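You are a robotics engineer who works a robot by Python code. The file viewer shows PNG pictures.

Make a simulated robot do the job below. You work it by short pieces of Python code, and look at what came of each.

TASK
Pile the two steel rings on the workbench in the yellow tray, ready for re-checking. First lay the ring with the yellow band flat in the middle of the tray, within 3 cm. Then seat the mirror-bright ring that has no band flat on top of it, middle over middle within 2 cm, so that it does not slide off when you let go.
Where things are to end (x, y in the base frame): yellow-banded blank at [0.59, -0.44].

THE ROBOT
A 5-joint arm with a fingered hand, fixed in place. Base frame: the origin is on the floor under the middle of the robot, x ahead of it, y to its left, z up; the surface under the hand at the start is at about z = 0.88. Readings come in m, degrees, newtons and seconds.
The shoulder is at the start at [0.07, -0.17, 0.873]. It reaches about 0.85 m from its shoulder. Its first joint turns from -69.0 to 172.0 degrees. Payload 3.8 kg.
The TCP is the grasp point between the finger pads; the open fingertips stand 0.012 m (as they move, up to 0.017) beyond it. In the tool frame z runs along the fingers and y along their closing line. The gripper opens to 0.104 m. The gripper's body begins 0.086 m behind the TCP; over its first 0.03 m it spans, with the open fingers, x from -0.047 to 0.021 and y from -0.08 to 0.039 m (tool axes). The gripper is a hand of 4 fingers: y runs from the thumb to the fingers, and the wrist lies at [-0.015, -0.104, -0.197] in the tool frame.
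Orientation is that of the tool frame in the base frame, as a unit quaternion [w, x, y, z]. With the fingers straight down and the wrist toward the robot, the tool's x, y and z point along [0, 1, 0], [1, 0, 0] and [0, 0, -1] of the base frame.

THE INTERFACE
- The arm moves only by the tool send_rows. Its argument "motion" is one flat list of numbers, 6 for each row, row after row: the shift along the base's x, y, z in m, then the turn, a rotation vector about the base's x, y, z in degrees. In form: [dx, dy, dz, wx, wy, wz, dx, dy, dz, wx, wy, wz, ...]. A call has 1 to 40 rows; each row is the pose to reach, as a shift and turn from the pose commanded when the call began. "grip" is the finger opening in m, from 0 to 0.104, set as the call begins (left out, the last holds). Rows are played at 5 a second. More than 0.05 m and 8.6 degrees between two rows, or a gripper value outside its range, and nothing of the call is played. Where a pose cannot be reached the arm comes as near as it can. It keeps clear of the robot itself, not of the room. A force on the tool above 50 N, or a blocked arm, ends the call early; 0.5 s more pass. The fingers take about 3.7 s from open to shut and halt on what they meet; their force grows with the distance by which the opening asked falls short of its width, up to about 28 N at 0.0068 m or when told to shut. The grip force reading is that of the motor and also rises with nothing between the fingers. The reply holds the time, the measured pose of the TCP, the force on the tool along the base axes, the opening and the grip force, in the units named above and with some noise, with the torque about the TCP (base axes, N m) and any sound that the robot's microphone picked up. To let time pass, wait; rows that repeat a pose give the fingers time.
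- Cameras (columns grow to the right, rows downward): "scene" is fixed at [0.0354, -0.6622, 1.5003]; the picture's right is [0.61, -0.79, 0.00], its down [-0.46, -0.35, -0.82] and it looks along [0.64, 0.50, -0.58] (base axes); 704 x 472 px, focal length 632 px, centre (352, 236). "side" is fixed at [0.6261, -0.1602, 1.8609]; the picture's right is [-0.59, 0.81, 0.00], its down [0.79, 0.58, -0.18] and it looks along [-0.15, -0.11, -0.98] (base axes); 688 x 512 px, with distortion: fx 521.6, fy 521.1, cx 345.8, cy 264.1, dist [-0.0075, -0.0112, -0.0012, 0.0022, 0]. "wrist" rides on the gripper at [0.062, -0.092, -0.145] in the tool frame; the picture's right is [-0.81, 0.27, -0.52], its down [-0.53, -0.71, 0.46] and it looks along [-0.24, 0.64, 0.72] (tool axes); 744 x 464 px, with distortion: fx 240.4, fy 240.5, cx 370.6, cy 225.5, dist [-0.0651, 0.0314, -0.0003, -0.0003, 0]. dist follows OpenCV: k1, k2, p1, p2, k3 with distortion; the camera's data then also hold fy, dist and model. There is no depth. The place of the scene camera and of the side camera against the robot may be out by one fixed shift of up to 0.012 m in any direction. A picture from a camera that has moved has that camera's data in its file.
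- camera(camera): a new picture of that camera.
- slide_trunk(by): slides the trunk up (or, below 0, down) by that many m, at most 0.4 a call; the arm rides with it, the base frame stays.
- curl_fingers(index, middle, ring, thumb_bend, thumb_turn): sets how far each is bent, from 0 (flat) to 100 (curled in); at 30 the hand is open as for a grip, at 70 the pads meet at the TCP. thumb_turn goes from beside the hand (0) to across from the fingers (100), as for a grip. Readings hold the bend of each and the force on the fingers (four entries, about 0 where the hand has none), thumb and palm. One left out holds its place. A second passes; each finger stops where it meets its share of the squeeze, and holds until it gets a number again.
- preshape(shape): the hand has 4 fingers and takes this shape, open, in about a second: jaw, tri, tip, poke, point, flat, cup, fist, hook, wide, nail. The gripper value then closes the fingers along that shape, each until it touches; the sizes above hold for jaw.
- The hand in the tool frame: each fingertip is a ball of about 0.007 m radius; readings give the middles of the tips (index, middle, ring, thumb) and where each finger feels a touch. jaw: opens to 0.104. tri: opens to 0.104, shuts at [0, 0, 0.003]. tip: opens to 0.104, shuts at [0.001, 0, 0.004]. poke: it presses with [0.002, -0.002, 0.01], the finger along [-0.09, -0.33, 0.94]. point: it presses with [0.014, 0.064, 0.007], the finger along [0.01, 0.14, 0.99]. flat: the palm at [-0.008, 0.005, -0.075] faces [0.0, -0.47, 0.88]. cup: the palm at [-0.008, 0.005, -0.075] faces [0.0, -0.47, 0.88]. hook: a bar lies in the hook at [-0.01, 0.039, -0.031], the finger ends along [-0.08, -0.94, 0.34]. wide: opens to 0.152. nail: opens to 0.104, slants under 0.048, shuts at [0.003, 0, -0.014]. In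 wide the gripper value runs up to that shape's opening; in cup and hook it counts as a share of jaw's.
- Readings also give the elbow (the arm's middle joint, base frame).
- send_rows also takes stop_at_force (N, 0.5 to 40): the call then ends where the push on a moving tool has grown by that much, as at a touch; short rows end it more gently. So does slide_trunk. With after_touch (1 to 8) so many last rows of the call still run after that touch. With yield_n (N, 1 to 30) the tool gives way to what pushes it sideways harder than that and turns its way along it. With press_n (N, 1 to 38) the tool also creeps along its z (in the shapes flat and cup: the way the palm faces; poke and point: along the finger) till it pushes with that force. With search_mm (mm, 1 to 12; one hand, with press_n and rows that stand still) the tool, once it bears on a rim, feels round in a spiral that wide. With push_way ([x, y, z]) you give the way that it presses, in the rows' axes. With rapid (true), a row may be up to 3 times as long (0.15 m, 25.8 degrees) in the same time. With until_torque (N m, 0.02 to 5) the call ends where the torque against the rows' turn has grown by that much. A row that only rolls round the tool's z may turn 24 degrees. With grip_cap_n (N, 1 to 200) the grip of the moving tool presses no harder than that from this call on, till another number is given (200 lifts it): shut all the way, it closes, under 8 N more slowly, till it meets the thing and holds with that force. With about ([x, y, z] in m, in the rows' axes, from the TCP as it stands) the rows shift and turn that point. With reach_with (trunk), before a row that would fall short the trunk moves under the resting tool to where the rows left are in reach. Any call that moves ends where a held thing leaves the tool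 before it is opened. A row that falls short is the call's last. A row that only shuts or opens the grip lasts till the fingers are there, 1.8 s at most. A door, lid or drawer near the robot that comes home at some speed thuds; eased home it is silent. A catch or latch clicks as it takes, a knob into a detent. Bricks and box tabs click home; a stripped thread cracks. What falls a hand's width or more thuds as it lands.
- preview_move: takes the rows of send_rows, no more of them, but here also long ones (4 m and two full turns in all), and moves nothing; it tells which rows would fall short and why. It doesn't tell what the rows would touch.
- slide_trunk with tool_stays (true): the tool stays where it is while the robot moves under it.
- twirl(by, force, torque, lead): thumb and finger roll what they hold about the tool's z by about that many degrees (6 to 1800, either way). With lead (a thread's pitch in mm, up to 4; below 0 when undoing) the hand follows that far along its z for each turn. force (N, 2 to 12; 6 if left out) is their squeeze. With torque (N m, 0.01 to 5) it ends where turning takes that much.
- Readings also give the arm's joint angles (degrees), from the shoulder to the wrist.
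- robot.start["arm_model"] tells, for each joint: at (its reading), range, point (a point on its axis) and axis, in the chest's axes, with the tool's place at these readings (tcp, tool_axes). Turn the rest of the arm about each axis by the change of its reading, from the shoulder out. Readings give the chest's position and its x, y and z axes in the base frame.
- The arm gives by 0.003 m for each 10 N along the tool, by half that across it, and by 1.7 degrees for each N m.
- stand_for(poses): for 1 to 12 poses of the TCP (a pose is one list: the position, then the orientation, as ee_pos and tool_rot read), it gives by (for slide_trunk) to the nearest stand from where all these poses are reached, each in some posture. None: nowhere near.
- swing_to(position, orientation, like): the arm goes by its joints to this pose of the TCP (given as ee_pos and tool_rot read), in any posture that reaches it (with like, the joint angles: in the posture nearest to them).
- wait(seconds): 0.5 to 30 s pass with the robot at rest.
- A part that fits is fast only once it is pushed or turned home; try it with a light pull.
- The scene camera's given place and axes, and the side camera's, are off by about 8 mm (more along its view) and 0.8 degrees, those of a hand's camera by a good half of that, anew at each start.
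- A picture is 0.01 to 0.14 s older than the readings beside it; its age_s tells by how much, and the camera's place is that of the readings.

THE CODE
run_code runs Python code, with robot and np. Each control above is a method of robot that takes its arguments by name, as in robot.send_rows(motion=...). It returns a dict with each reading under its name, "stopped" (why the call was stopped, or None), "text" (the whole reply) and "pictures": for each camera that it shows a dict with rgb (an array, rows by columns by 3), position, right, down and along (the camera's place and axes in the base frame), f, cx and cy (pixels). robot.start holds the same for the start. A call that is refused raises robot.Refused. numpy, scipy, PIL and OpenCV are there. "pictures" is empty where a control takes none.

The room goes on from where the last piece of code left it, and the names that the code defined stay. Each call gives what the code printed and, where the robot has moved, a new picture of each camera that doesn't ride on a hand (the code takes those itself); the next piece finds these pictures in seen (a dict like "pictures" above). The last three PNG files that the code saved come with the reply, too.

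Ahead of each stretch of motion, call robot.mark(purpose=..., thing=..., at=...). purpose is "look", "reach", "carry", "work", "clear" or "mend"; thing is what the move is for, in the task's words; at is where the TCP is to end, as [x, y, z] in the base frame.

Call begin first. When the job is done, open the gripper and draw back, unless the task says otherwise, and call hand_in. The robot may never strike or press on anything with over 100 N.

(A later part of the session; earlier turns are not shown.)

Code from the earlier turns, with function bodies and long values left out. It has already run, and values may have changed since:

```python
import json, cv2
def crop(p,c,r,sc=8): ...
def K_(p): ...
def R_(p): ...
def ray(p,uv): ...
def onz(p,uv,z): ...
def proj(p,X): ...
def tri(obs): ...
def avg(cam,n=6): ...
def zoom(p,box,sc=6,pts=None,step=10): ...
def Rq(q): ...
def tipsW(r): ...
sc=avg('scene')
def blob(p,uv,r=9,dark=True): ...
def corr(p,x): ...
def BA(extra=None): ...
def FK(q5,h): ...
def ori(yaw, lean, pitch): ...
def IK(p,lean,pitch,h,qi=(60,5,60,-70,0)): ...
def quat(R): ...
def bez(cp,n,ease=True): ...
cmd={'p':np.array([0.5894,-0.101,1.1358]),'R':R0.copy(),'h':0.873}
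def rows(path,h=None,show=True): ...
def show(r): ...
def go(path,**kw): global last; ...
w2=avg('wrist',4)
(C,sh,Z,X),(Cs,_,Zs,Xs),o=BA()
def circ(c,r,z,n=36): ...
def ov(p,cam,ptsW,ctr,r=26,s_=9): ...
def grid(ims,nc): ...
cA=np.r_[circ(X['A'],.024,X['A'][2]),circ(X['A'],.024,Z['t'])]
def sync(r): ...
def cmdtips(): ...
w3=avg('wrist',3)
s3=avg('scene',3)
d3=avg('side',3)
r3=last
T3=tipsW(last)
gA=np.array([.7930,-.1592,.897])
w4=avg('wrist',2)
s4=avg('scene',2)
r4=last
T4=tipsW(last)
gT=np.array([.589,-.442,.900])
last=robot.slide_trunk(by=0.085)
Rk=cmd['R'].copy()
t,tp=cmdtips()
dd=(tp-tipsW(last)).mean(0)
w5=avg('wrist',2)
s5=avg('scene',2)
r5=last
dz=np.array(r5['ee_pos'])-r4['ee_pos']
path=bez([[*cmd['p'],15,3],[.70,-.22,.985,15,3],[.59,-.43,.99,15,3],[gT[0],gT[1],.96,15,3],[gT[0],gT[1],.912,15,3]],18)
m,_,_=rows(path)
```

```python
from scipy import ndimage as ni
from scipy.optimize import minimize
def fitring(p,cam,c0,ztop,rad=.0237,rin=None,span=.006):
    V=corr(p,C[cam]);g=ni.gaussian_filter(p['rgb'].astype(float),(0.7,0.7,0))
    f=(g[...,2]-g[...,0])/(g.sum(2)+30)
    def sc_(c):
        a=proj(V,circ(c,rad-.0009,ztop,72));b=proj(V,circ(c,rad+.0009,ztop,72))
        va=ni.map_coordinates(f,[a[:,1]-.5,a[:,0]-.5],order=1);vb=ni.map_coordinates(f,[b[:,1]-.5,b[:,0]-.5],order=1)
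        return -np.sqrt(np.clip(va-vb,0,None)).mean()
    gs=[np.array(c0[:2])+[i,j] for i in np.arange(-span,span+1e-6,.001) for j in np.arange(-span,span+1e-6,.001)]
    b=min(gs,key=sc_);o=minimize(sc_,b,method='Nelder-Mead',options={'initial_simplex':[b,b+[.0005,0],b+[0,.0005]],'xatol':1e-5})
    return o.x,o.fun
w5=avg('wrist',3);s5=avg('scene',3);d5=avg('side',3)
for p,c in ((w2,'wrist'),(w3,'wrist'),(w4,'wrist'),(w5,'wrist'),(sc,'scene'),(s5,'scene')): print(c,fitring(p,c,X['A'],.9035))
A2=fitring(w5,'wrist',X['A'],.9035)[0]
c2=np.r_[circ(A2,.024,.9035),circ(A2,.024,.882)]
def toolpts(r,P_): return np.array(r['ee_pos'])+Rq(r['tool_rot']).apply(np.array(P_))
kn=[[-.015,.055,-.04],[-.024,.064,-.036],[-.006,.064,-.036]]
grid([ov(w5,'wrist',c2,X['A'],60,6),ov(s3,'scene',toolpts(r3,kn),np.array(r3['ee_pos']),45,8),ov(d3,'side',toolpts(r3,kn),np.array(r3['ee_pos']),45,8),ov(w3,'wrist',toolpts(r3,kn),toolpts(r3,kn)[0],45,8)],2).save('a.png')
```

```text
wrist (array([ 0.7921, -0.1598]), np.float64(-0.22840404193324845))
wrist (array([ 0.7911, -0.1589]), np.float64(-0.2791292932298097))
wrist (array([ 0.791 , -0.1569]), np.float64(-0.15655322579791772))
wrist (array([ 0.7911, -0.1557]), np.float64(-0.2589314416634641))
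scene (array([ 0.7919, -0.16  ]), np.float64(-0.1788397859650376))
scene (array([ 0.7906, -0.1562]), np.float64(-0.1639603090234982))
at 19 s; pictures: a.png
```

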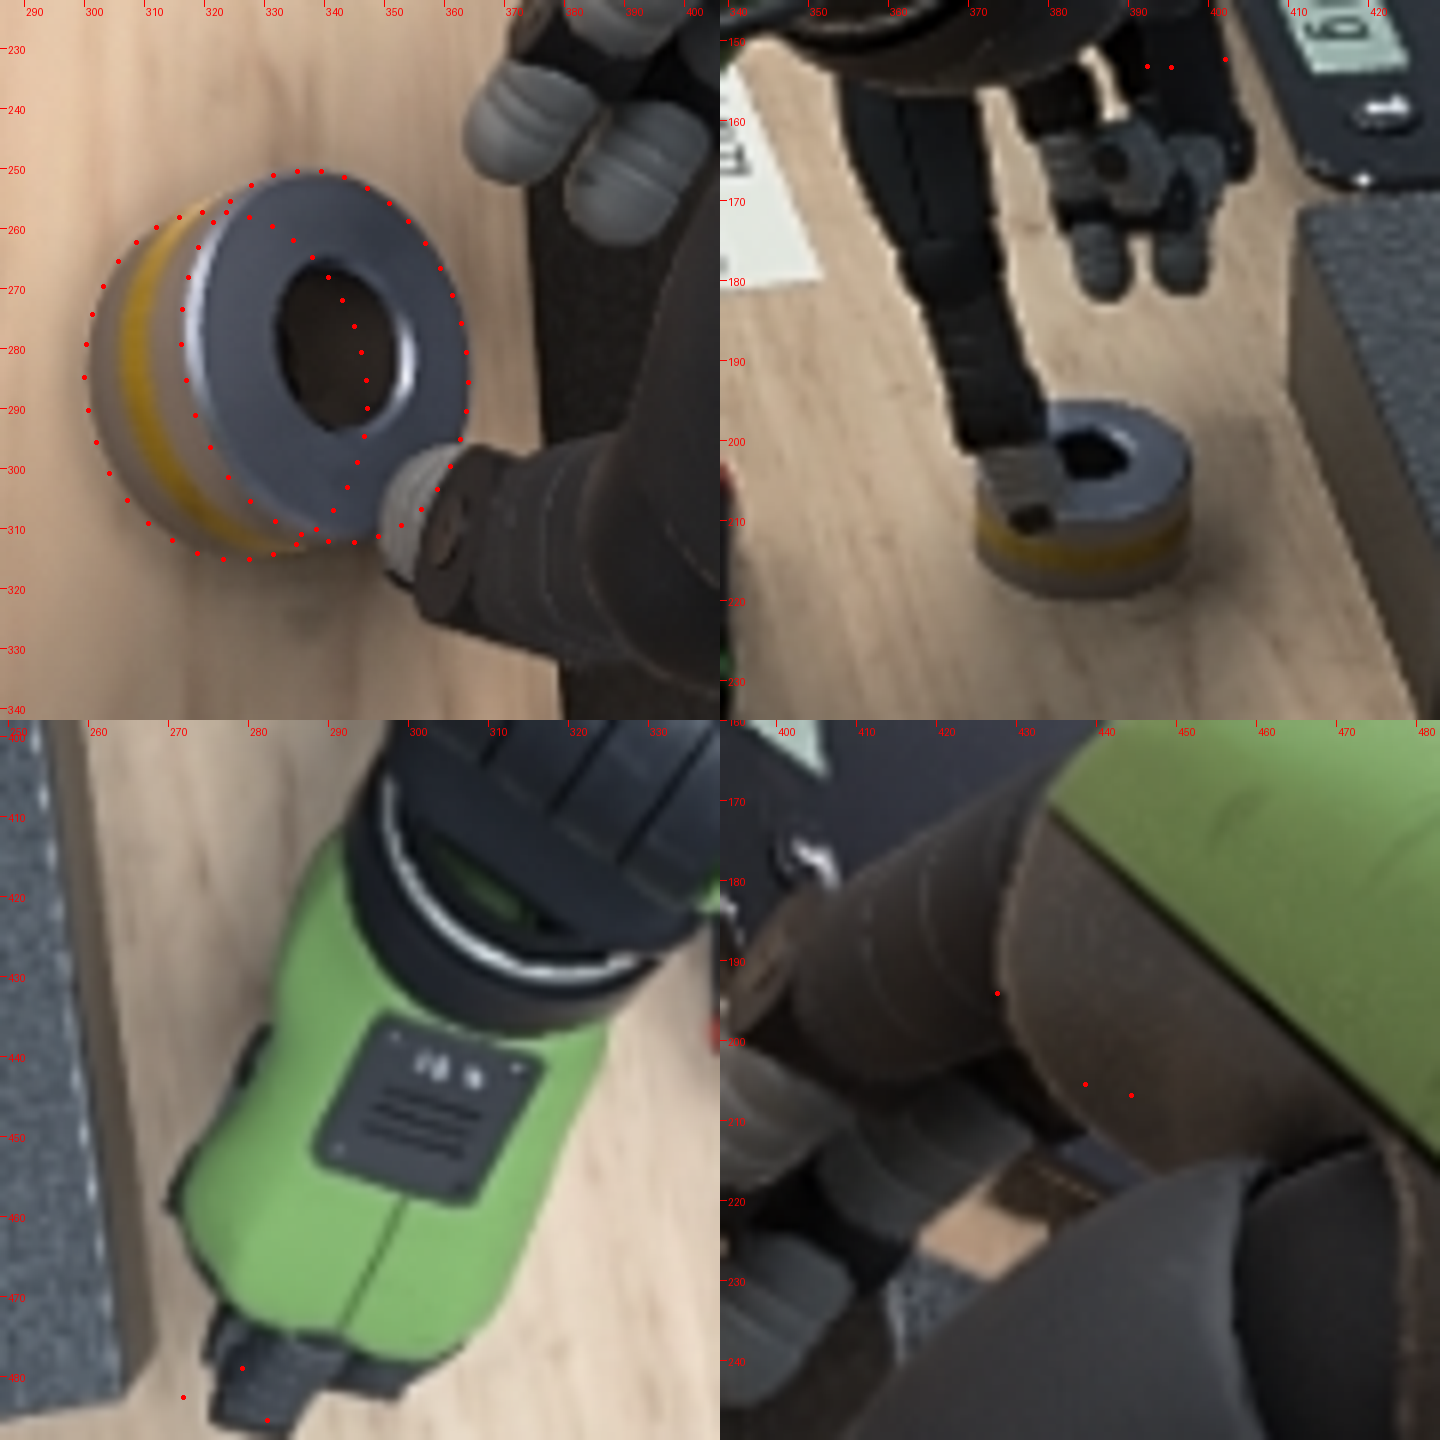

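```python
def sync2(r):
    sync(r);t,tp=cmdtips();dd=(tp-tipsW(r)).mean(0);cmd['p']=cmd['p']+dd;print('cmd offset',dd)
gA=np.array([.7916,-.1560,.8955]);LA,PA=4,1.5
print(IK(gA,LA,PA,1.19))
robot.mark(purpose='mend',thing='ring with the yellow band',at=[*map(float,gA)])
last=robot.slide_trunk(by=0.06); show(last); sync2(last)
go(bez([[*cmd['p'],15,3],[gA[0],gA[1],.922,LA,PA]],8),grip=0.062)
print(tipsW(last))
assert last['stopped'] is None and np.linalg.norm(np.array(last['ee_pos'])-cmd['p'])<0.003
off=cmd['p']-np.array(last['ee_pos']);print(off)
go(bez([[*cmd['p'],LA,PA],[*gA,LA,PA]],5,ease=False),stop_at_force=5)
print(tipsW(last))
if last['stopped'] is None:
    last=robot.send_rows(motion=[0]*6,grip=0.0); print(last['text']); print(tipsW(last))
w6=avg('wrist',2);s6=avg('scene',2);r6=last;T6=tipsW(last)
grid([ov(w6,'wrist',np.r_[c2,T6],X['A'],80,5),ov(s6,'scene',np.r_[c2,T6],X['A'],57,7)],2).save('a.png')
```

```text
(array([ 69.0625,  -0.1896,  25.6998, -56.0851,  -6.4936]), np.float64(5.359342836808814), np.float64(2.487933706886442e-13))
{'stopped': None, 'time': 20.6, 'ee_pos': [0.7925, -0.1594, 0.9935], 'tool_rot': [0.119, 0.579, 0.805, -0.054], 'wrist_force': [-0.2, 0.3, 0.3], 'wrist_torque': [-0.01, -0.01, 0.02], 'grip_width': 0.0348, 'grip_force': 0.0, 'bend': [56.0, 56.0, 95.0, 57.0, 100.0], 'finger forces': [0.1, 0.1, 0.0, 0.0, 0.0, 0.0], 'fingertips': [[0.0086, 0.0237, 0.004], [-0.0089, 0.0247, 0.0035], [-0.0246, -0.0069, -0.0559], [-0.0003, -0.0262, 0.0026]], 'joint angles': [69.9, -0.8, 0.0, 42.5, 0.0, -70.1, -22.9], 'chest position': [0.0015, -0.0007, 1.1917]}
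cmd offset [-0.      0.0004  0.0014]
max step 0.01339568798520252 3.194523779101081
time: 23.1
ee_pos: [0.791, -0.1552, 0.9226]
tool_rot: [0.037, 0.671, 0.741, -0.014]
wrist_force: [0.0, 0.1, -1.0]
wrist_torque: [0.0, 0.02, -0.02]
grip_width: 0.0619
grip_force: 0.1
shape: tri
bend: [46.0, 46.0, 95.0, 47.0, 100.0]
finger forces: [0.0, 0.1, 0.1, 0.1, 0.0, 0.1]
fingertips: [[0.0083, 0.0375, 0.004], [-0.0094, 0.0382, 0.0038], [-0.0246, -0.0069, -0.0559], [-0.0003, -0.039, 0.0029]]
joint angles: [68.8, -0.3, 0.0, 31.6, 0.0, -61.5, -6.8]
elbow: [0.3969, -0.1681, 1.098]
joints allow a turn about the tool's z of: [0.0, 0.0]
trunk travel left (down, up): [-0.645, 0.295]
chest position: [0.0012, -0.0006, 1.1916]
chest axes: [[1.0, 0.0, -0.0001], [0.0, 1.0, 0.0001], [0.0001, -0.0001, 1.0]]
[[ 0.8276 -0.1435  0.9191]
 [ 0.83   -0.161   0.9206]
 [ 0.7845 -0.1764  0.9799]
 [ 0.7523 -0.1596  0.9186]]
[ 0.0006 -0.0008 -0.0006]
max step 0.005300000000000082 0.0008321290816502584
time: 24.6
ee_pos: [0.7904, -0.155, 0.8949]
tool_rot: [0.037, 0.671, 0.741, -0.014]
wrist_force: [0.9, 0.2, 0.1]
wrist_torque: [0.02, 0.01, -0.01]
grip_width: 0.0619
grip_force: 0.0
shape: tri
bend: [46.0, 46.0, 95.0, 47.0, 100.0]
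finger forces: [0.0, 0.1, 0.1, 0.0, 0.0, 0.0]
fingertips: [[0.0083, 0.0375, 0.004], [-0.0094, 0.0382, 0.0038], [-0.0246, -0.0069, -0.0559], [-0.0003, -0.039, 0.0029]]
joint angles: [67.9, -0.2, 0.0, 28.0, 0.0, -57.0, -6.9]
elbow: [0.3952, -0.169, 1.0927]
joints allow a turn about the tool's z of: [0.0, 0.0]
trunk travel left (down, up): [-0.645, 0.295]
chest position: [0.0013, -0.0006, 1.1916]
chest axes: [[1.0, 0.0, -0.0002], [0.0, 1.0, 0.0001], [0.0002, -0.0001, 1.0]]
[[ 0.827  -0.1433  0.8914]
 [ 0.8294 -0.1608  0.8929]
 [ 0.7839 -0.1762  0.9522]
 [ 0.7517 -0.1594  0.8909]]
time: 26.3
ee_pos: [0.7902, -0.155, 0.8948]
tool_rot: [0.036, 0.671, 0.741, -0.014]
wrist_force: [-0.5, 0.3, -0.1]
mean force: [0.0, 0.19, -0.13]
wrist_torque: [-0.01, 0.03, 0.04]
grip_width: 0.0362
grip_force: 28.0
shape: tri
bend: [54.0, 55.0, 99.0, 55.0, 100.0]
finger forces: [13.5, 13.7, 0.0, 0.1, 27.2, 0.0]
fingertips: [[0.0091, 0.0266, 0.0041], [-0.0098, 0.0269, 0.0036], [-0.0252, -0.0069, -0.0608], [0.0003, -0.0272, 0.0035]]
touch: [[0.0075, 0.0235, 0.0044], [-0.0082, 0.0225, 0.0046], -, [0.0003, -0.0231, 0.0032]]
joint angles: [67.9, -0.2, 0.0, 28.0, 0.0, -57.0, -6.9]
elbow: [0.3952, -0.169, 1.0927]
joints allow a turn about the tool's z of: [0.0, 0.0]
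trunk travel left (down, up): [-0.645, 0.295]
chest position: [0.0013, -0.0006, 1.1916]
chest axes: [[1.0, 0.0, -0.0002], [0.0, 1.0, 0.0001], [0.0002, -0.0001, 1.0]]
[[ 0.8159 -0.1436  0.8908]
 [ 0.818  -0.1623  0.8927]
 [ 0.7837 -0.1765  0.957 ]
 [ 0.7632 -0.1577  0.8905]]
at 26 s; pictures: scene, side, a.png
```

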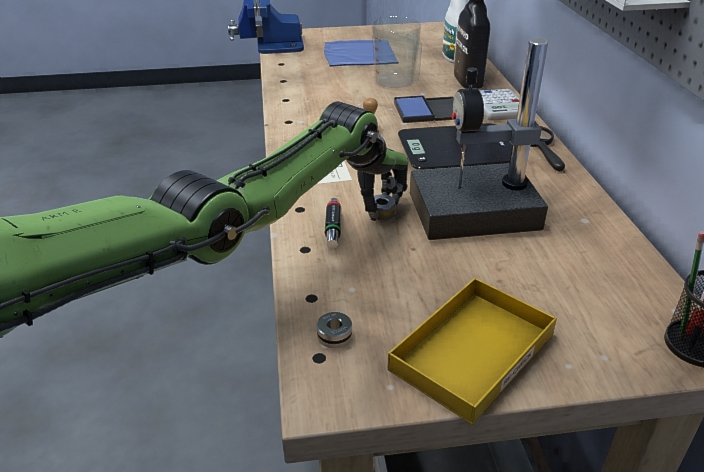

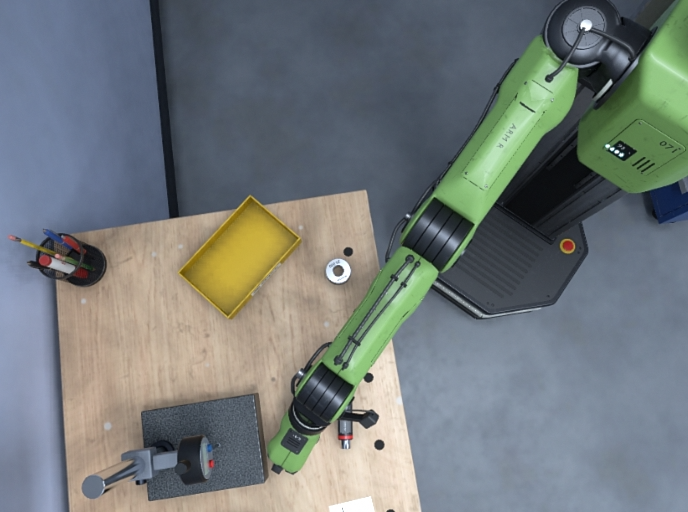

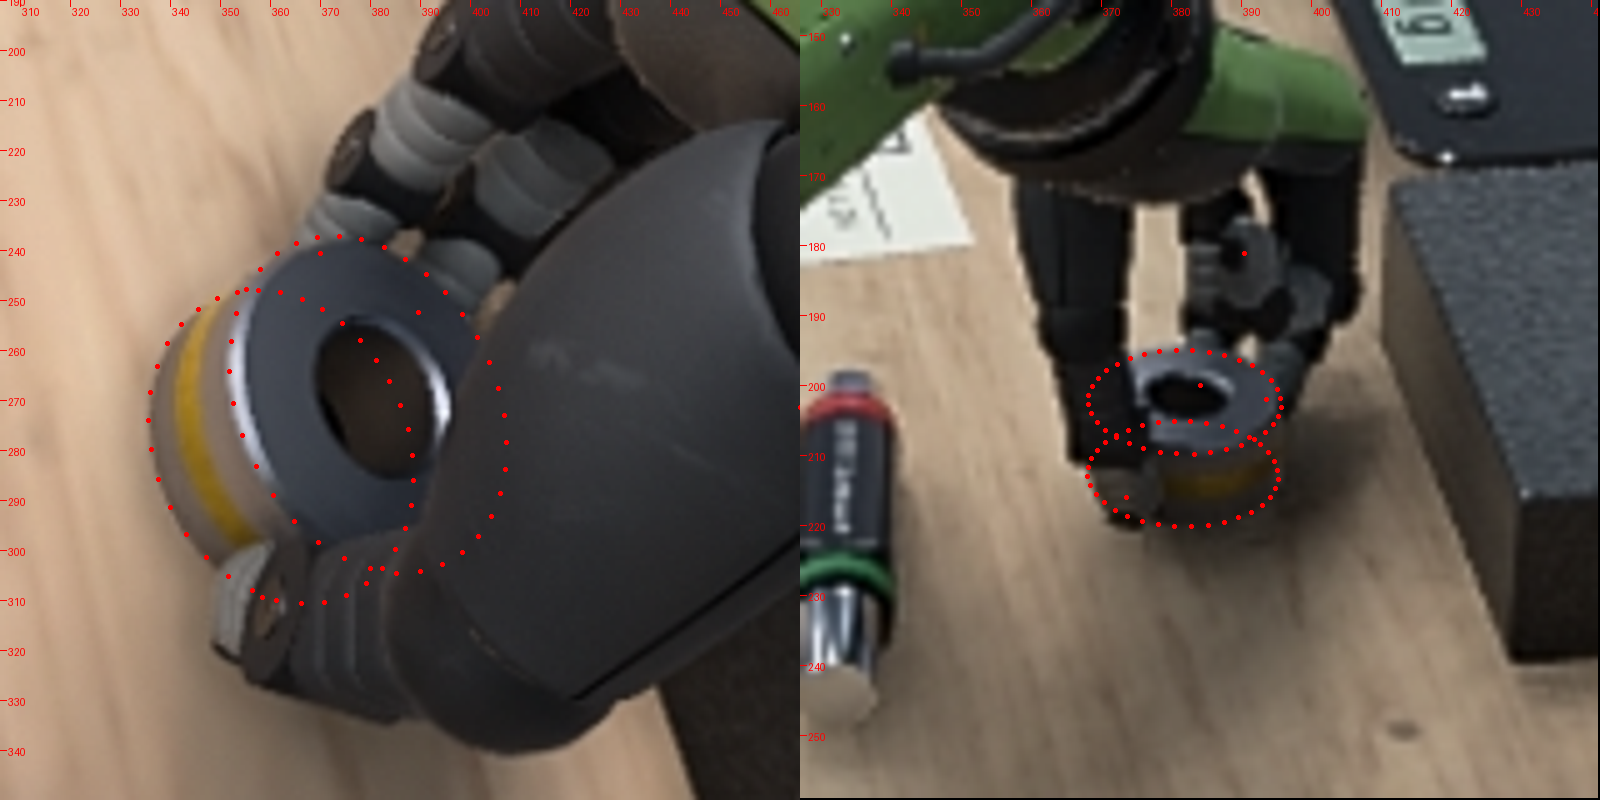

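```python
gT=np.array([.589,-.442,.898])
robot.mark(purpose='carry',thing='ring with the yellow band',at=[*map(float,gT)])
p0=cmd['p'].copy()
go(np.array([[*(p0+[0,0,d]),LA,PA] for d in (.002,.005,.010,.015,.019,.021)]))
w7=avg('wrist',2);s7=avg('scene',2);r7=last
def carried(P_,ra,rb): return toolpts(rb,Rq(ra['tool_rot']).inv().apply(P_-np.array(ra['ee_pos'])))
cc=carried(c2,r6,r7)
grid([ov(w7,'wrist',cc,cc.mean(0),80,5),ov(s7,'scene',cc,cc.mean(0),57,7)],2).save('a.png')
```

```text
max step 0.0050000000000000044 0.0006167359180703365
time: 27.8
ee_pos: [0.792, -0.1557, 0.9156]
tool_rot: [0.036, 0.671, 0.741, -0.014]
wrist_force: [0.6, 0.2, -2.7]
wrist_torque: [-0.02, 0.0, -0.01]
grip_width: 0.0355
grip_force: 27.9
shape: tri
bend: [54.0, 55.0, 100.0, 55.0, 100.0]
finger forces: [13.2, 13.7, 0.1, 0.0, 26.9, 0.1]
fingertips: [[0.0091, 0.0266, 0.0041], [-0.0098, 0.0269, 0.0036], [-0.025, -0.0054, -0.0648], [0.0001, -0.0282, 0.0024]]
touch: [[0.0077, 0.0223, 0.004], [-0.0087, 0.023, 0.004], -, [-0.0002, -0.0234, 0.0032]]
joint angles: [68.8, -0.2, 0.0, 30.2, 0.0, -60.2, -6.9]
elbow: [0.3995, -0.1661, 1.0964]
joints allow a turn about the tool's z of: [0.0, 0.0]
trunk travel left (down, up): [-0.645, 0.295]
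chest position: [0.0017, -0.0007, 1.1916]
chest axes: [[1.0, 0.0, -0.0005], [0.0, 1.0, 0.0002], [0.0005, -0.0002, 1.0]]
at 28 s; pictures: scene, side, a.png
```

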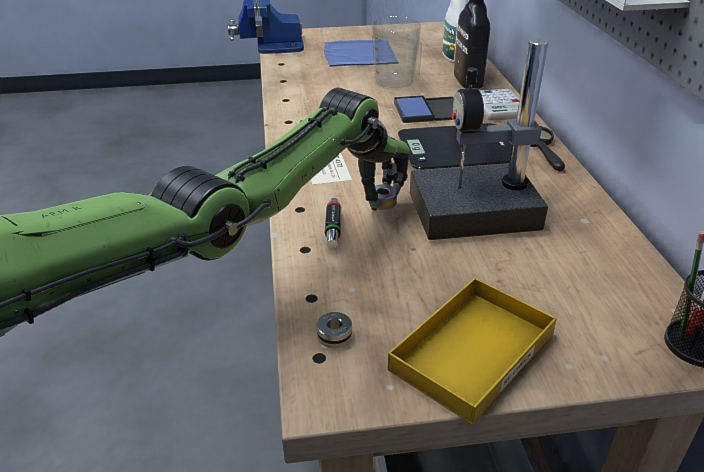

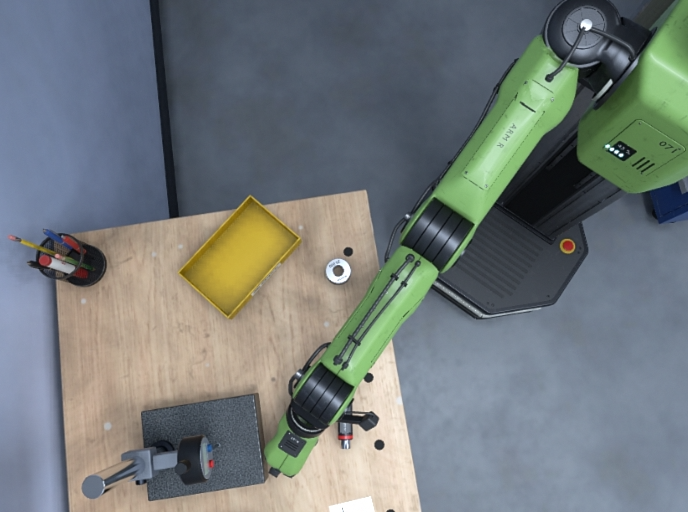

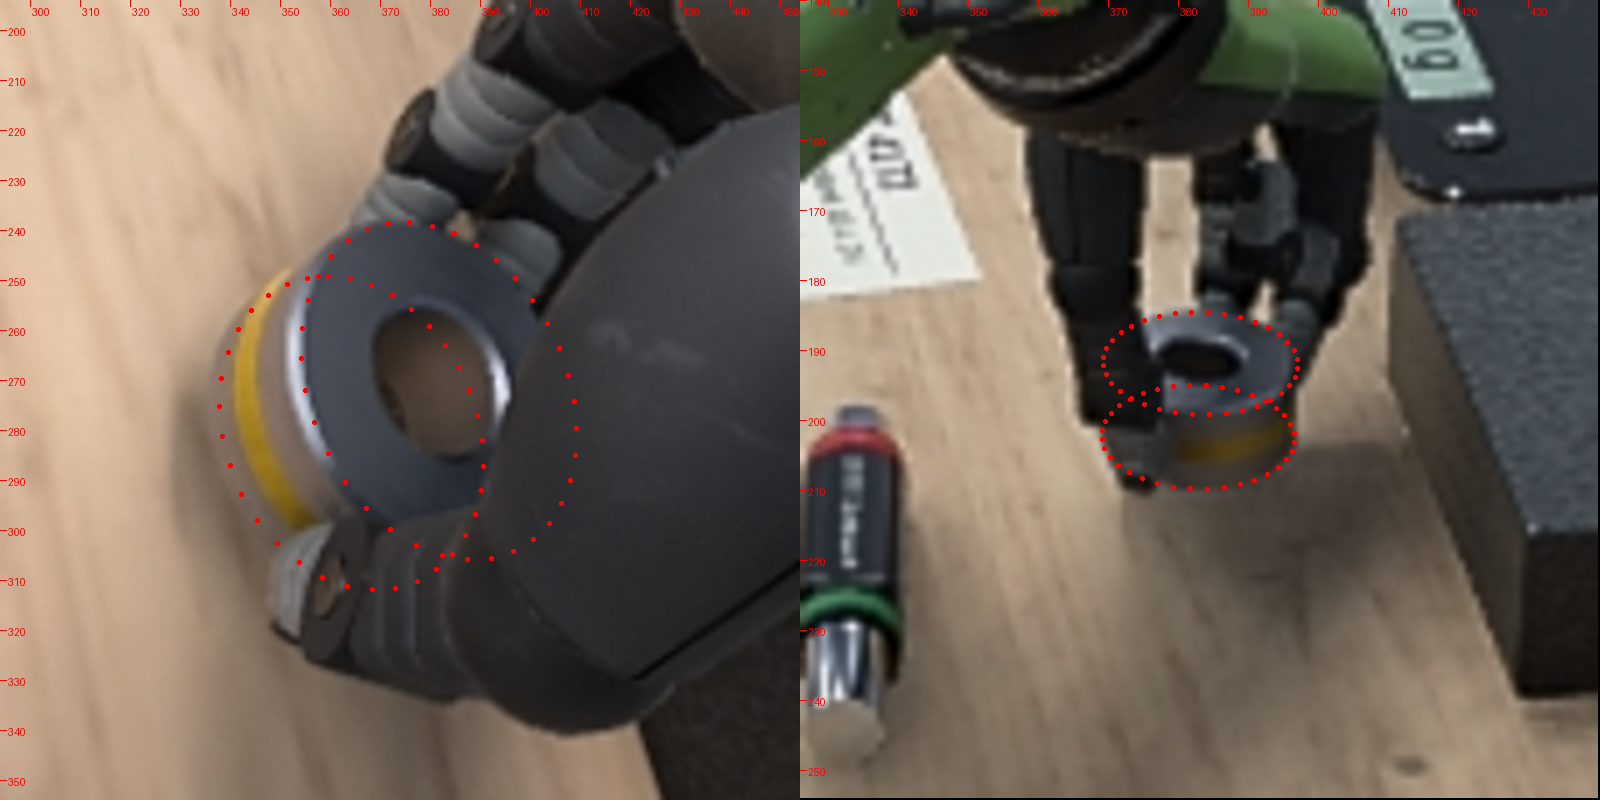

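```python
path=bez([[*cmd['p'],LA,PA],[.77,-.165,.985,LA,PA],[.64,-.30,.965,LA,PA],[gT[0],gT[1],.995,LA,PA],[gT[0],gT[1],.965,LA,PA],[gT[0],gT[1],.910,LA,PA]],20)
m,_,_=rows(path)
go(path)
w8=avg('wrist',2);s8=avg('scene',2);r8=last
cc=carried(c2,r6,r8);trc=np.array([X['tr%d'%i] for i in (1,2,3,4)])
grid([ov(w8,'wrist',np.r_[cc,trc],cc.mean(0),133,3),ov(s8,'scene',cc,cc.mean(0),57,7)],2).save('a.png')
```

```text
[ 0.791 -0.156  0.919  4.     1.5  ] yaw 5.3 e 0.00 [ 69.  -0.  31. -61.  -6.]
[ 0.787 -0.159  0.927  4.     1.5  ] yaw 5.1 e 0.00 [ 67.   0.  35. -64.  -6.]
[ 0.78  -0.165  0.936  4.     1.5  ] yaw 4.4 e 0.00 [ 65.   0.  42. -68.  -6.]
[ 0.769 -0.175  0.945  4.     1.5  ] yaw 3.2 e 0.00 [ 63.   1.  49. -73.  -5.]
[ 0.755 -0.189  0.953  4.     1.5  ] yaw 1.3 e 0.00 [ 60.   3.  56. -78.  -4.]
[ 0.739 -0.207  0.959  4.     1.5  ] yaw -1.3 e 0.00 [ 57.   4.  63. -82.  -3.]
[ 0.722 -0.227  0.964  4.     1.5  ] yaw -4.5 e 0.00 [ 55.   6.  70. -86.  -1.]
[ 0.705 -0.25   0.968  4.     1.5  ] yaw -8.2 e 0.00 [ 53.   9.  75. -90.   2.]
[ 0.687 -0.274  0.971  4.     1.5  ] yaw -12.6 e 0.00 [ 50.  11.  80. -93.   5.]
[ 0.669 -0.299  0.973  4.     1.5  ] yaw -17.4 e 0.00 [ 49.  14.  84. -96.   9.]
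[ 0.653 -0.324  0.974  4.     1.5  ] yaw -22.6 e 0.00 [ 47.  17.  87. -98.  12.]
[ 0.637 -0.35   0.974  4.     1.5  ] yaw -28.0 e 0.00 [  45.   20.   89. -100.   17.]
[ 0.623 -0.375  0.973  4.     1.5  ] yaw -33.4 e 0.00 [  44.   23.   90. -101.   21.]
[ 0.61  -0.398  0.97   4.     1.5  ] yaw -38.6 e 0.00 [  43.   26.   91. -102.   25.]
[ 0.599 -0.419  0.964  4.     1.5  ] yaw -43.3 e 0.00 [  42.   29.   90. -102.   29.]
[ 0.592 -0.435  0.951  4.     1.5  ] yaw -46.7 e 0.00 [  40.   30.   90. -101.   32.]
[ 0.59  -0.441  0.935  4.     1.5  ] yaw -47.9 e 0.00 [ 38.  31.  89. -99.  33.]
[ 0.589 -0.442  0.921  4.     1.5  ] yaw -48.0 e 0.00 [ 37.  30.  88. -98.  34.]
[ 0.589 -0.442  0.913  4.     1.5  ] yaw -47.9 e 0.00 [ 36.  30.  88. -96.  35.]
[ 0.589 -0.442  0.91   4.     1.5  ] yaw -47.9 e 0.00 [ 35.  30.  88. -96.  35.]
max step 0.0305942511657978 5.4076027125285435
max step 0.0305942511657978 5.4076027125285435
time: 32.6
ee_pos: [0.589, -0.4405, 0.9115]
tool_rot: [0.024, 0.933, 0.357, -0.028]
wrist_force: [-0.3, -0.2, -2.3]
wrist_torque: [0.0, -0.01, -0.01]
grip_width: 0.0344
grip_force: 27.8
shape: tri
bend: [54.0, 55.0, 100.0, 55.0, 100.0]
finger forces: [13.7, 15.5, 0.1, 0.0, 27.5, 0.0]
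fingertips: [[0.0091, 0.0266, 0.0041], [-0.0093, 0.0265, 0.004], [-0.0253, -0.0033, -0.0654], [0.0011, -0.0279, 0.0036]]
touch: [[0.0077, 0.0228, 0.0034], [-0.0087, 0.0232, 0.0039], -, [0.0009, -0.0232, 0.003]]
joint angles: [35.5, 30.3, 0.0, 88.2, 0.0, -96.8, 34.8]
elbow: [0.2629, -0.3411, 0.9686]
joints allow a turn about the tool's z of: [0.0, 0.0]
trunk travel left (down, up): [-0.645, 0.295]
chest position: [0.0015, -0.0011, 1.1916]
chest axes: [[1.0, 0.0, -0.0004], [0.0, 1.0, 0.0005], [0.0004, -0.0005, 1.0]]
at 33 s; pictures: scene, side, a.png
```

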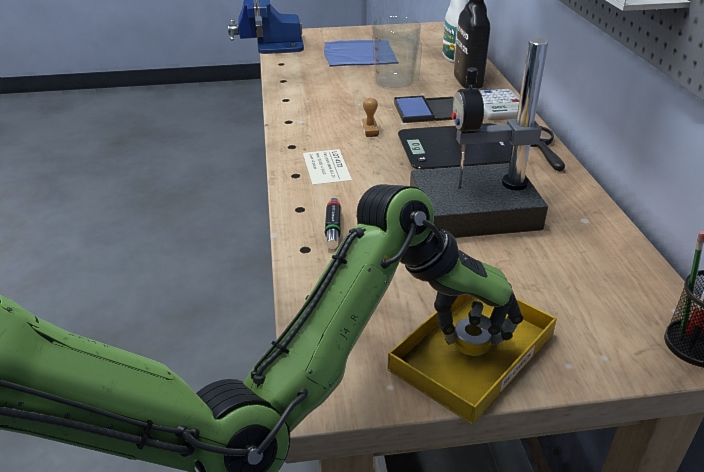

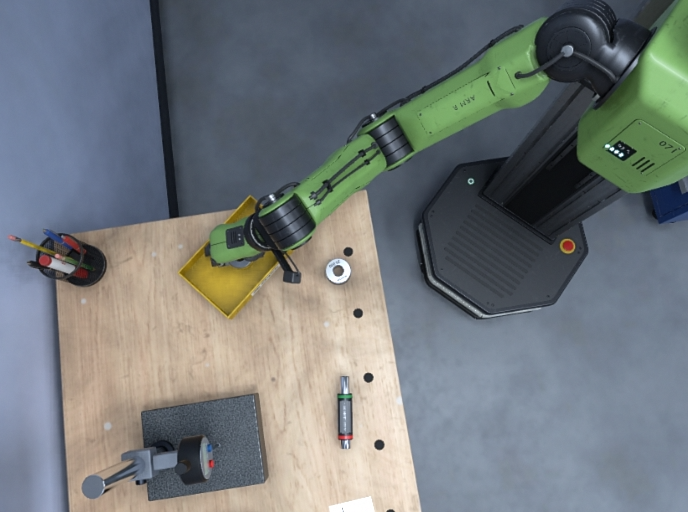

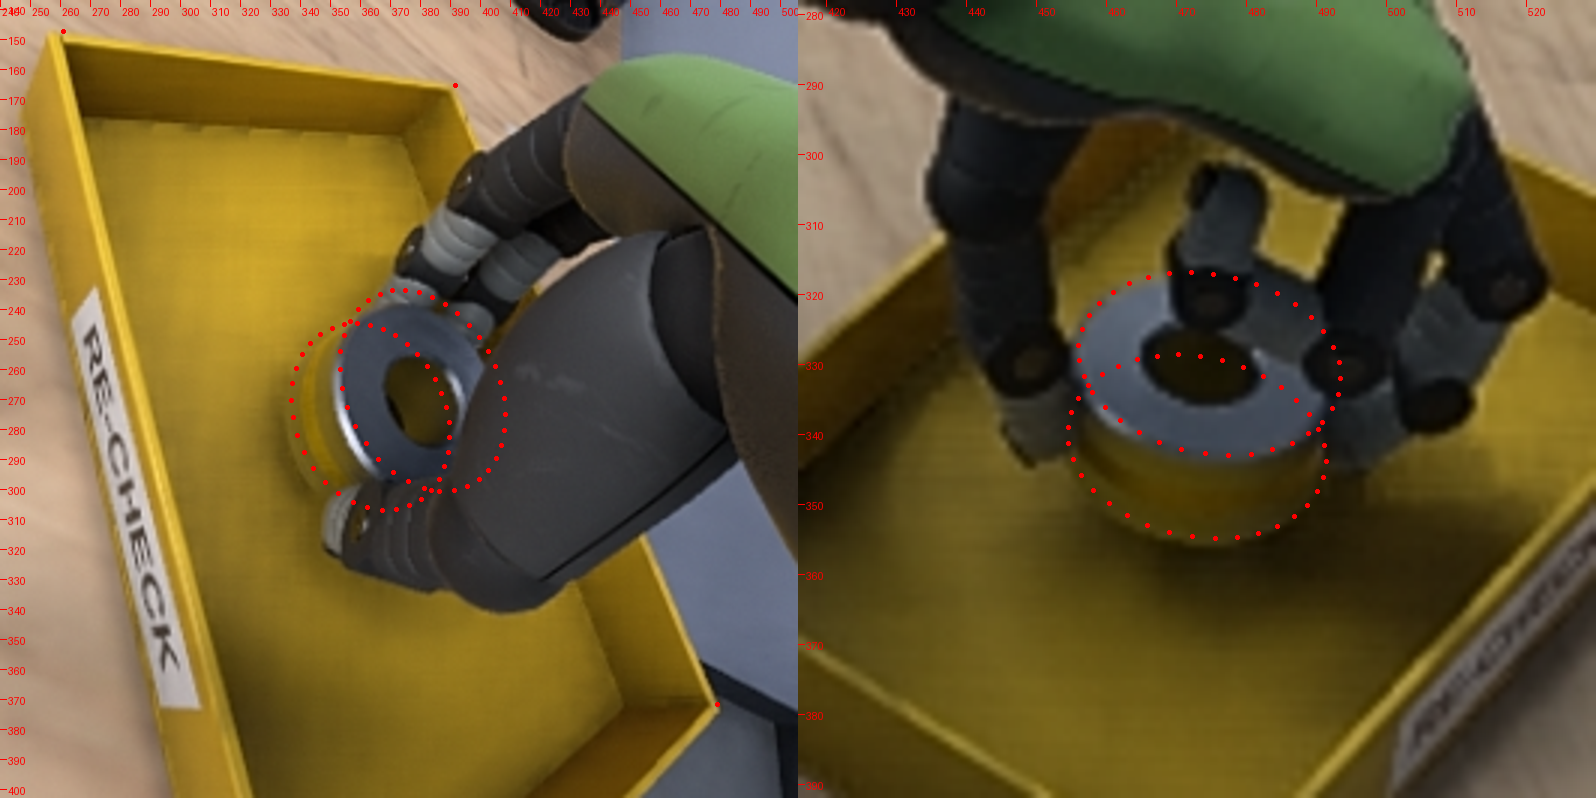

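```python
go(np.array([[gT[0],gT[1],z,LA,PA] for z in (.906,.902,.8995,.8975,.896,.8945)]),stop_at_force=3)
```

```text
max step 0.0040000000000000036 0.08898889464181267
time: 34.6
ee_pos: [0.5884, -0.4405, 0.8976]
tool_rot: [0.026, 0.932, 0.361, -0.028]
wrist_force: [-0.3, -0.4, -1.8]
wrist_torque: [0.0, -0.04, -0.02]
grip_width: 0.0346
grip_force: 28.3
shape: tri
bend: [55.0, 55.0, 100.0, 58.0, 100.0]
finger forces: [13.7, 16.5, 0.0, 0.1, 28.8, 0.0]
fingertips: [[0.0091, 0.0266, 0.0041], [-0.0093, 0.0265, 0.004], [-0.0253, -0.0033, -0.0654], [-0.0024, -0.0285, 0.0026]]
touch: [[0.0074, 0.0237, 0.0044], [-0.0076, 0.023, 0.0036], -, [-0.0005, -0.024, 0.0033]]
joint angles: [34.3, 30.1, 0.0, 87.5, 0.0, -94.8, 35.0]
elbow: [0.2604, -0.3405, 0.9655]
joints allow a turn about the tool's z of: [0.0, 0.0]
trunk travel left (down, up): [-0.643, 0.297]
chest position: [0.0013, -0.0008, 1.1916]
chest axes: [[1.0, 0.0, -0.0002], [0.0, 1.0, 0.0003], [0.0002, -0.0003, 1.0]]
stopped in row 6: the force on the tool changed by as much as was asked; the commanded pose now lies on the row's line, as far along as the tool got
at 35 s; pictures: scene, side
```

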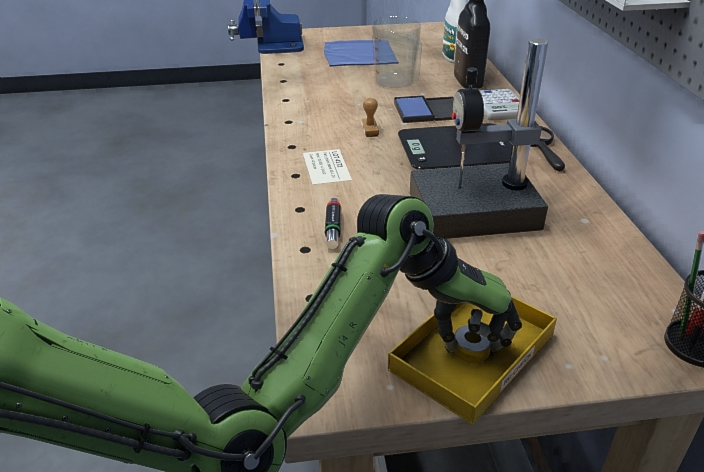

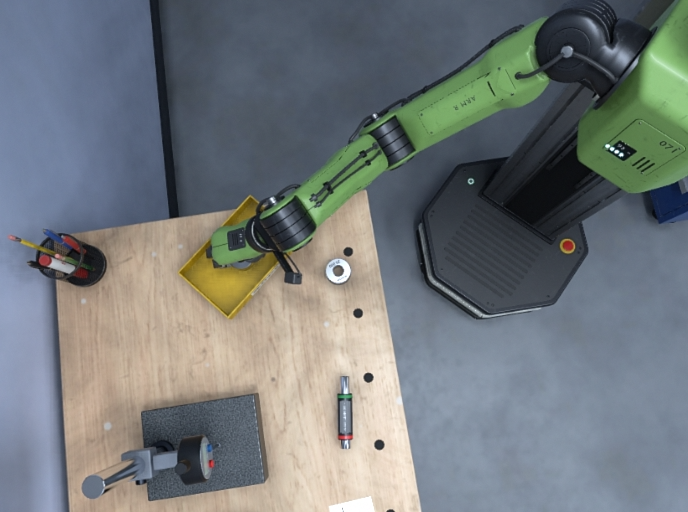

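```python
robot.mark(purpose='clear',thing='ring with the yellow band',at=[0.589,-0.441,0.962])
last=robot.send_rows(motion=[0]*6,grip=0.064); show(last)
assert last['grip_width']>0.058 and max(last['finger forces'])<1
last=robot.slide_trunk(by=0.064); show(last); sync2(last)
w9=avg('wrist',3);s9=avg('scene',3);r9=last
for p,c in ((w9,'wrist'),(s9,'scene')): print(c,fitring(p,c,gT,.906),fitring(p,c,X['B'],.9035))
A3=fitring(w9,'wrist',gT,.906)[0]
c3=np.r_[circ(A3,.024,.906),circ(A3,.024,.8845)]
grid([ov(w9,'wrist',c3,c3.mean(0),66,6),ov(s9,'scene',c3,c3.mean(0),57,7)],2).save('a.png')
gB=np.array([.501,-.2782,.8955]);LB,PB=0,1.5
pathB=bez([[*cmd['p'],LA,PA],[.55,-.37,.965,2,PA],[gB[0],gB[1],.975,LB,PB],[gB[0],gB[1],.926,LB,PB]],11)
m,_,_=rows(pathB);print(robot.preview_move(motion=m)['text'])
```

```text
{'stopped': None, 'time': 36.0, 'ee_pos': [0.5879, -0.4402, 0.8972], 'tool_rot': [0.025, 0.932, 0.361, -0.029], 'wrist_force': [0.3, -0.4, 0.5], 'wrist_torque': [-0.04, 0.02, 0.03], 'grip_width': 0.0648, 'grip_force': 0.0, 'bend': [45.0, 45.0, 95.0, 45.0, 100.0], 'finger forces': [0.0, 0.1, 0.0, 0.0, 0.0, 0.1], 'fingertips': [[0.0095, 0.0389, 0.0039], [-0.0093, 0.039, 0.004], [-0.0247, -0.0076, -0.056], [-0.0011, -0.04, 0.0034]], 'joint angles': [34.2, 30.0, 0.0, 87.5, 0.0, -94.8, 35.1], 'chest position': [0.0012, -0.0008, 1.1916]}
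{'stopped': None, 'time': 37.4, 'ee_pos': [0.5877, -0.4403, 0.9614], 'tool_rot': [0.025, 0.932, 0.361, -0.028], 'wrist_force': [-0.9, 0.3, -0.1], 'wrist_torque': [0.03, 0.04, 0.02], 'grip_width': 0.0648, 'grip_force': 0.0, 'bend': [45.0, 45.0, 95.0, 45.0, 100.0], 'finger forces': [0.1, 0.0, 0.1, 0.0, 0.1, 0.0], 'fingertips': [[0.0095, 0.0389, 0.0039], [-0.0093, 0.039, 0.004], [-0.0247, -0.0067, -0.0551], [0.0, -0.0401, 0.0027]], 'joint angles': [34.2, 30.0, 0.0, 87.3, 0.0, -94.6, 35.1], 'chest position': [0.0007, 0.0003, 1.2557]}
cmd offset [-0.0006 -0.0018 -0.0001]
wrist (array([ 0.5878, -0.439 ]), np.float64(-0.436436876963113)) (array([ 0.495 , -0.2842]), np.float64(-0.0))
scene (array([ 0.5871, -0.4415]), np.float64(-0.36138193476848124)) (array([ 0.5011, -0.2783]), np.float64(-0.0857644608872386))
[ 0.585 -0.438  0.961  3.884  1.5  ] yaw -47.8 e 0.00 [ 33.  30.  89. -95.  36.]
[ 0.579 -0.426  0.962  3.572  1.5  ] yaw -47.3 e 0.00 [ 32.  30.  92. -97.  36.]
[ 0.57  -0.409  0.963  3.121  1.5  ] yaw -46.4 e 0.00 [ 30.  29.  96. -99.  37.]
[ 0.559 -0.388  0.964  2.58   1.5  ] yaw -44.9 e 0.00 [  28.   28.  101. -101.   37.]
[ 0.547 -0.364  0.965  1.997  1.5  ] yaw -42.6 e 0.00 [  26.   26.  107. -103.   37.]
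[ 0.534 -0.34   0.964  1.412  1.5  ] yaw -39.6 e 0.00 [  23.   25.  112. -105.   35.]
[ 0.521 -0.317  0.961  0.864  1.5  ] yaw -36.2 e 0.00 [  21.   23.  117. -106.   34.]
[ 0.511 -0.296  0.954  0.403  1.5  ] yaw -32.8 e 0.00 [  18.   21.  120. -106.   32.]
[ 0.503 -0.283  0.943  0.102  1.5  ] yaw -30.1 e 0.00 [  16.   19.  122. -104.   30.]
[ 0.501 -0.279  0.931  0.007  1.5  ] yaw -28.8 e 0.00 [  14.   19.  121. -101.   30.]
[ 0.501 -0.278  0.926  0.     1.5  ] yaw -28.6 e 0.00 [  13.   19.  121. -100.   30.]
max step 0.02761412270813879 3.4928513625679822
every row is in reach
fingertips at the last pose, as now bent (base frame): [[0.54, -0.289, 0.923], [0.532, -0.304, 0.923], [0.482, -0.296, 0.981], [0.466, -0.259, 0.922]]
at 37 s; pictures: scene, side, a.png
```

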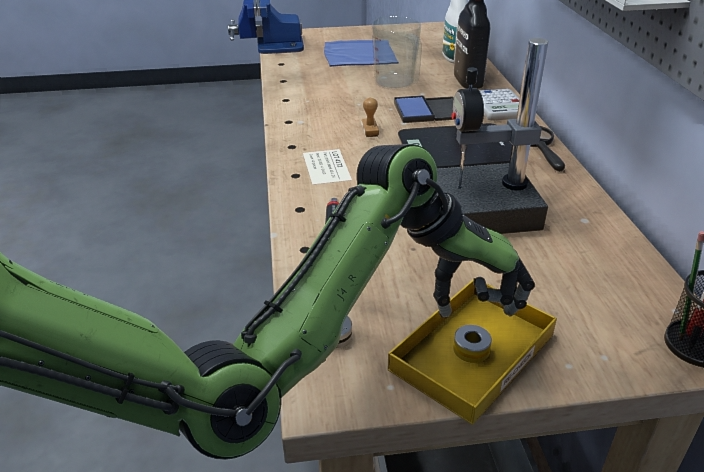

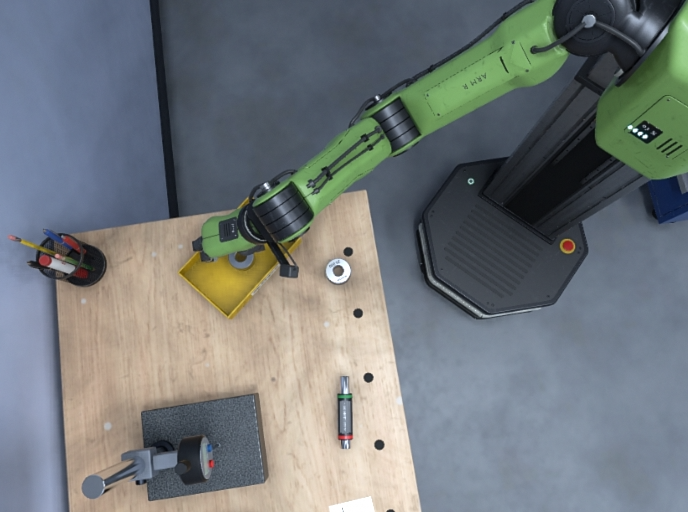

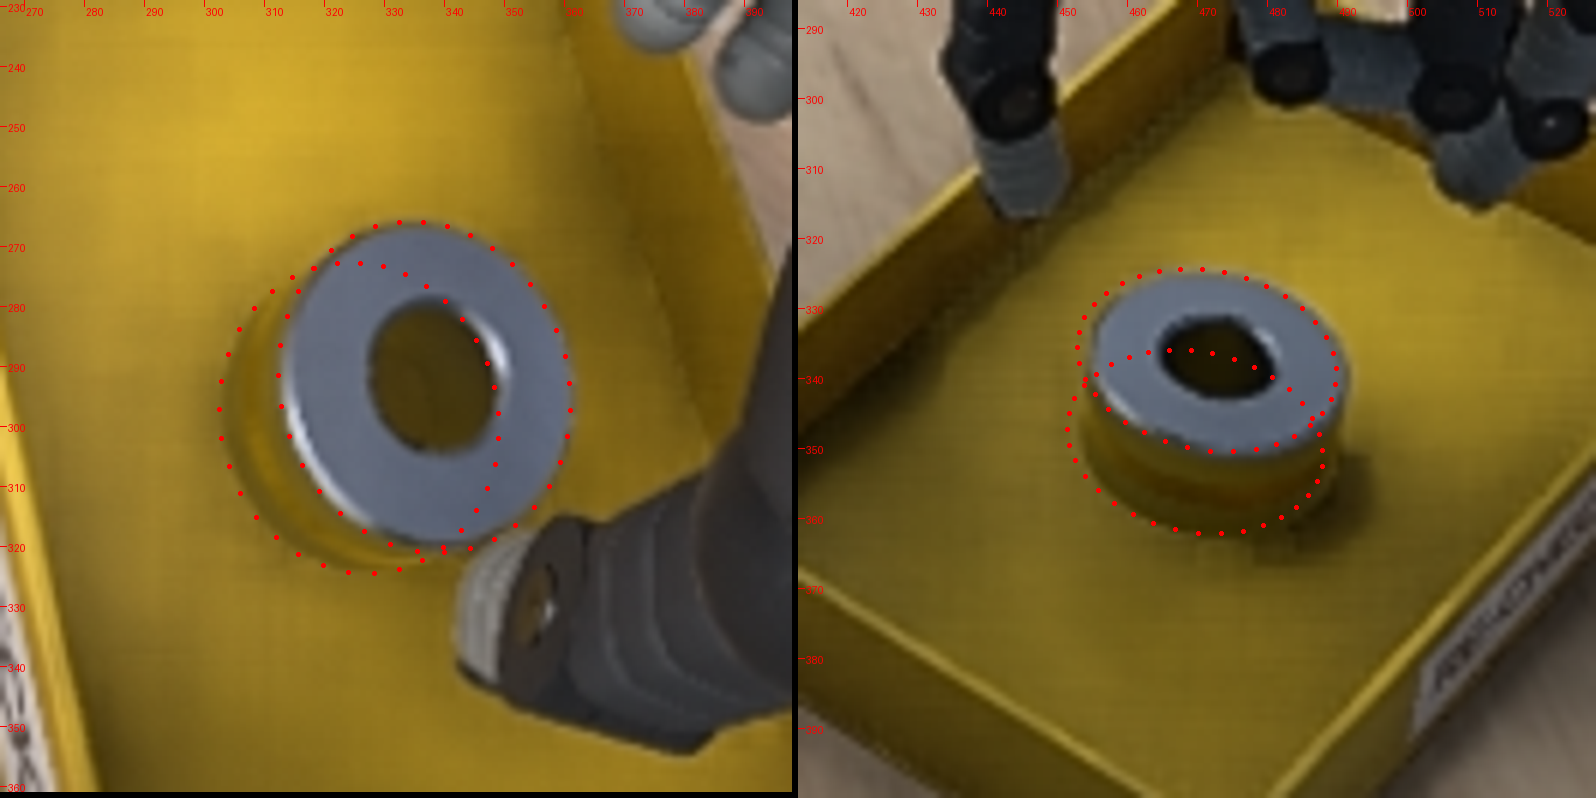

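```python
robot.mark(purpose='reach',thing='mirror-bright ring that has no band',at=[*map(float,gB)])
go(pathB)
w10=avg('wrist',3);s10=avg('scene',2);r10=last
B2,e=fitring(w10,'wrist',X['B'],.9035);print(B2,e);print(tipsW(last))
cb=np.r_[circ(B2,.024,.9035),circ(B2,.024,.882)]
grid([ov(w10,'wrist',np.r_[cb,tipsW(last)],cb.mean(0),66,6),ov(s10,'scene',cb,cb.mean(0),57,7)],2).save('a.png')
```

```text
max step 0.02761412270813879 3.4928513625679822
time: 39.9
ee_pos: [0.5029, -0.2778, 0.9285]
tool_rot: [0.011, 0.859, 0.512, 0.006]
wrist_force: [-0.4, 0.7, -0.3]
wrist_torque: [0.0, 0.01, 0.0]
grip_width: 0.0648
grip_force: 0.1
shape: tri
bend: [45.0, 45.0, 95.0, 45.0, 100.0]
finger forces: [0.0, 0.1, 0.0, 0.0, 0.0, 0.0]
fingertips: [[0.0095, 0.0389, 0.0039], [-0.0093, 0.039, 0.004], [-0.0247, -0.0067, -0.0551], [0.0, -0.0401, 0.0027]]
joint angles: [13.8, 18.4, 0.0, 121.0, 0.0, -100.9, 29.5]
elbow: [0.1775, -0.278, 0.9472]
joints allow a turn about the tool's z of: [0.0, 0.0]
trunk travel left (down, up): [-0.707, 0.233]
chest position: [0.0002, 0.0005, 1.2557]
chest axes: [[1.0, 0.0, 0.0001], [0.0, 1.0, 0.0003], [-0.0001, -0.0003, 1.0]]
[ 0.4952 -0.2787] -0.03060985884209241
[[ 0.5417 -0.288   0.9256]
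 [ 0.5329 -0.3046  0.9255]
 [ 0.4841 -0.2956  0.9834]
 [ 0.4677 -0.2588  0.9248]]
at 40 s; pictures: scene, side, a.png
```

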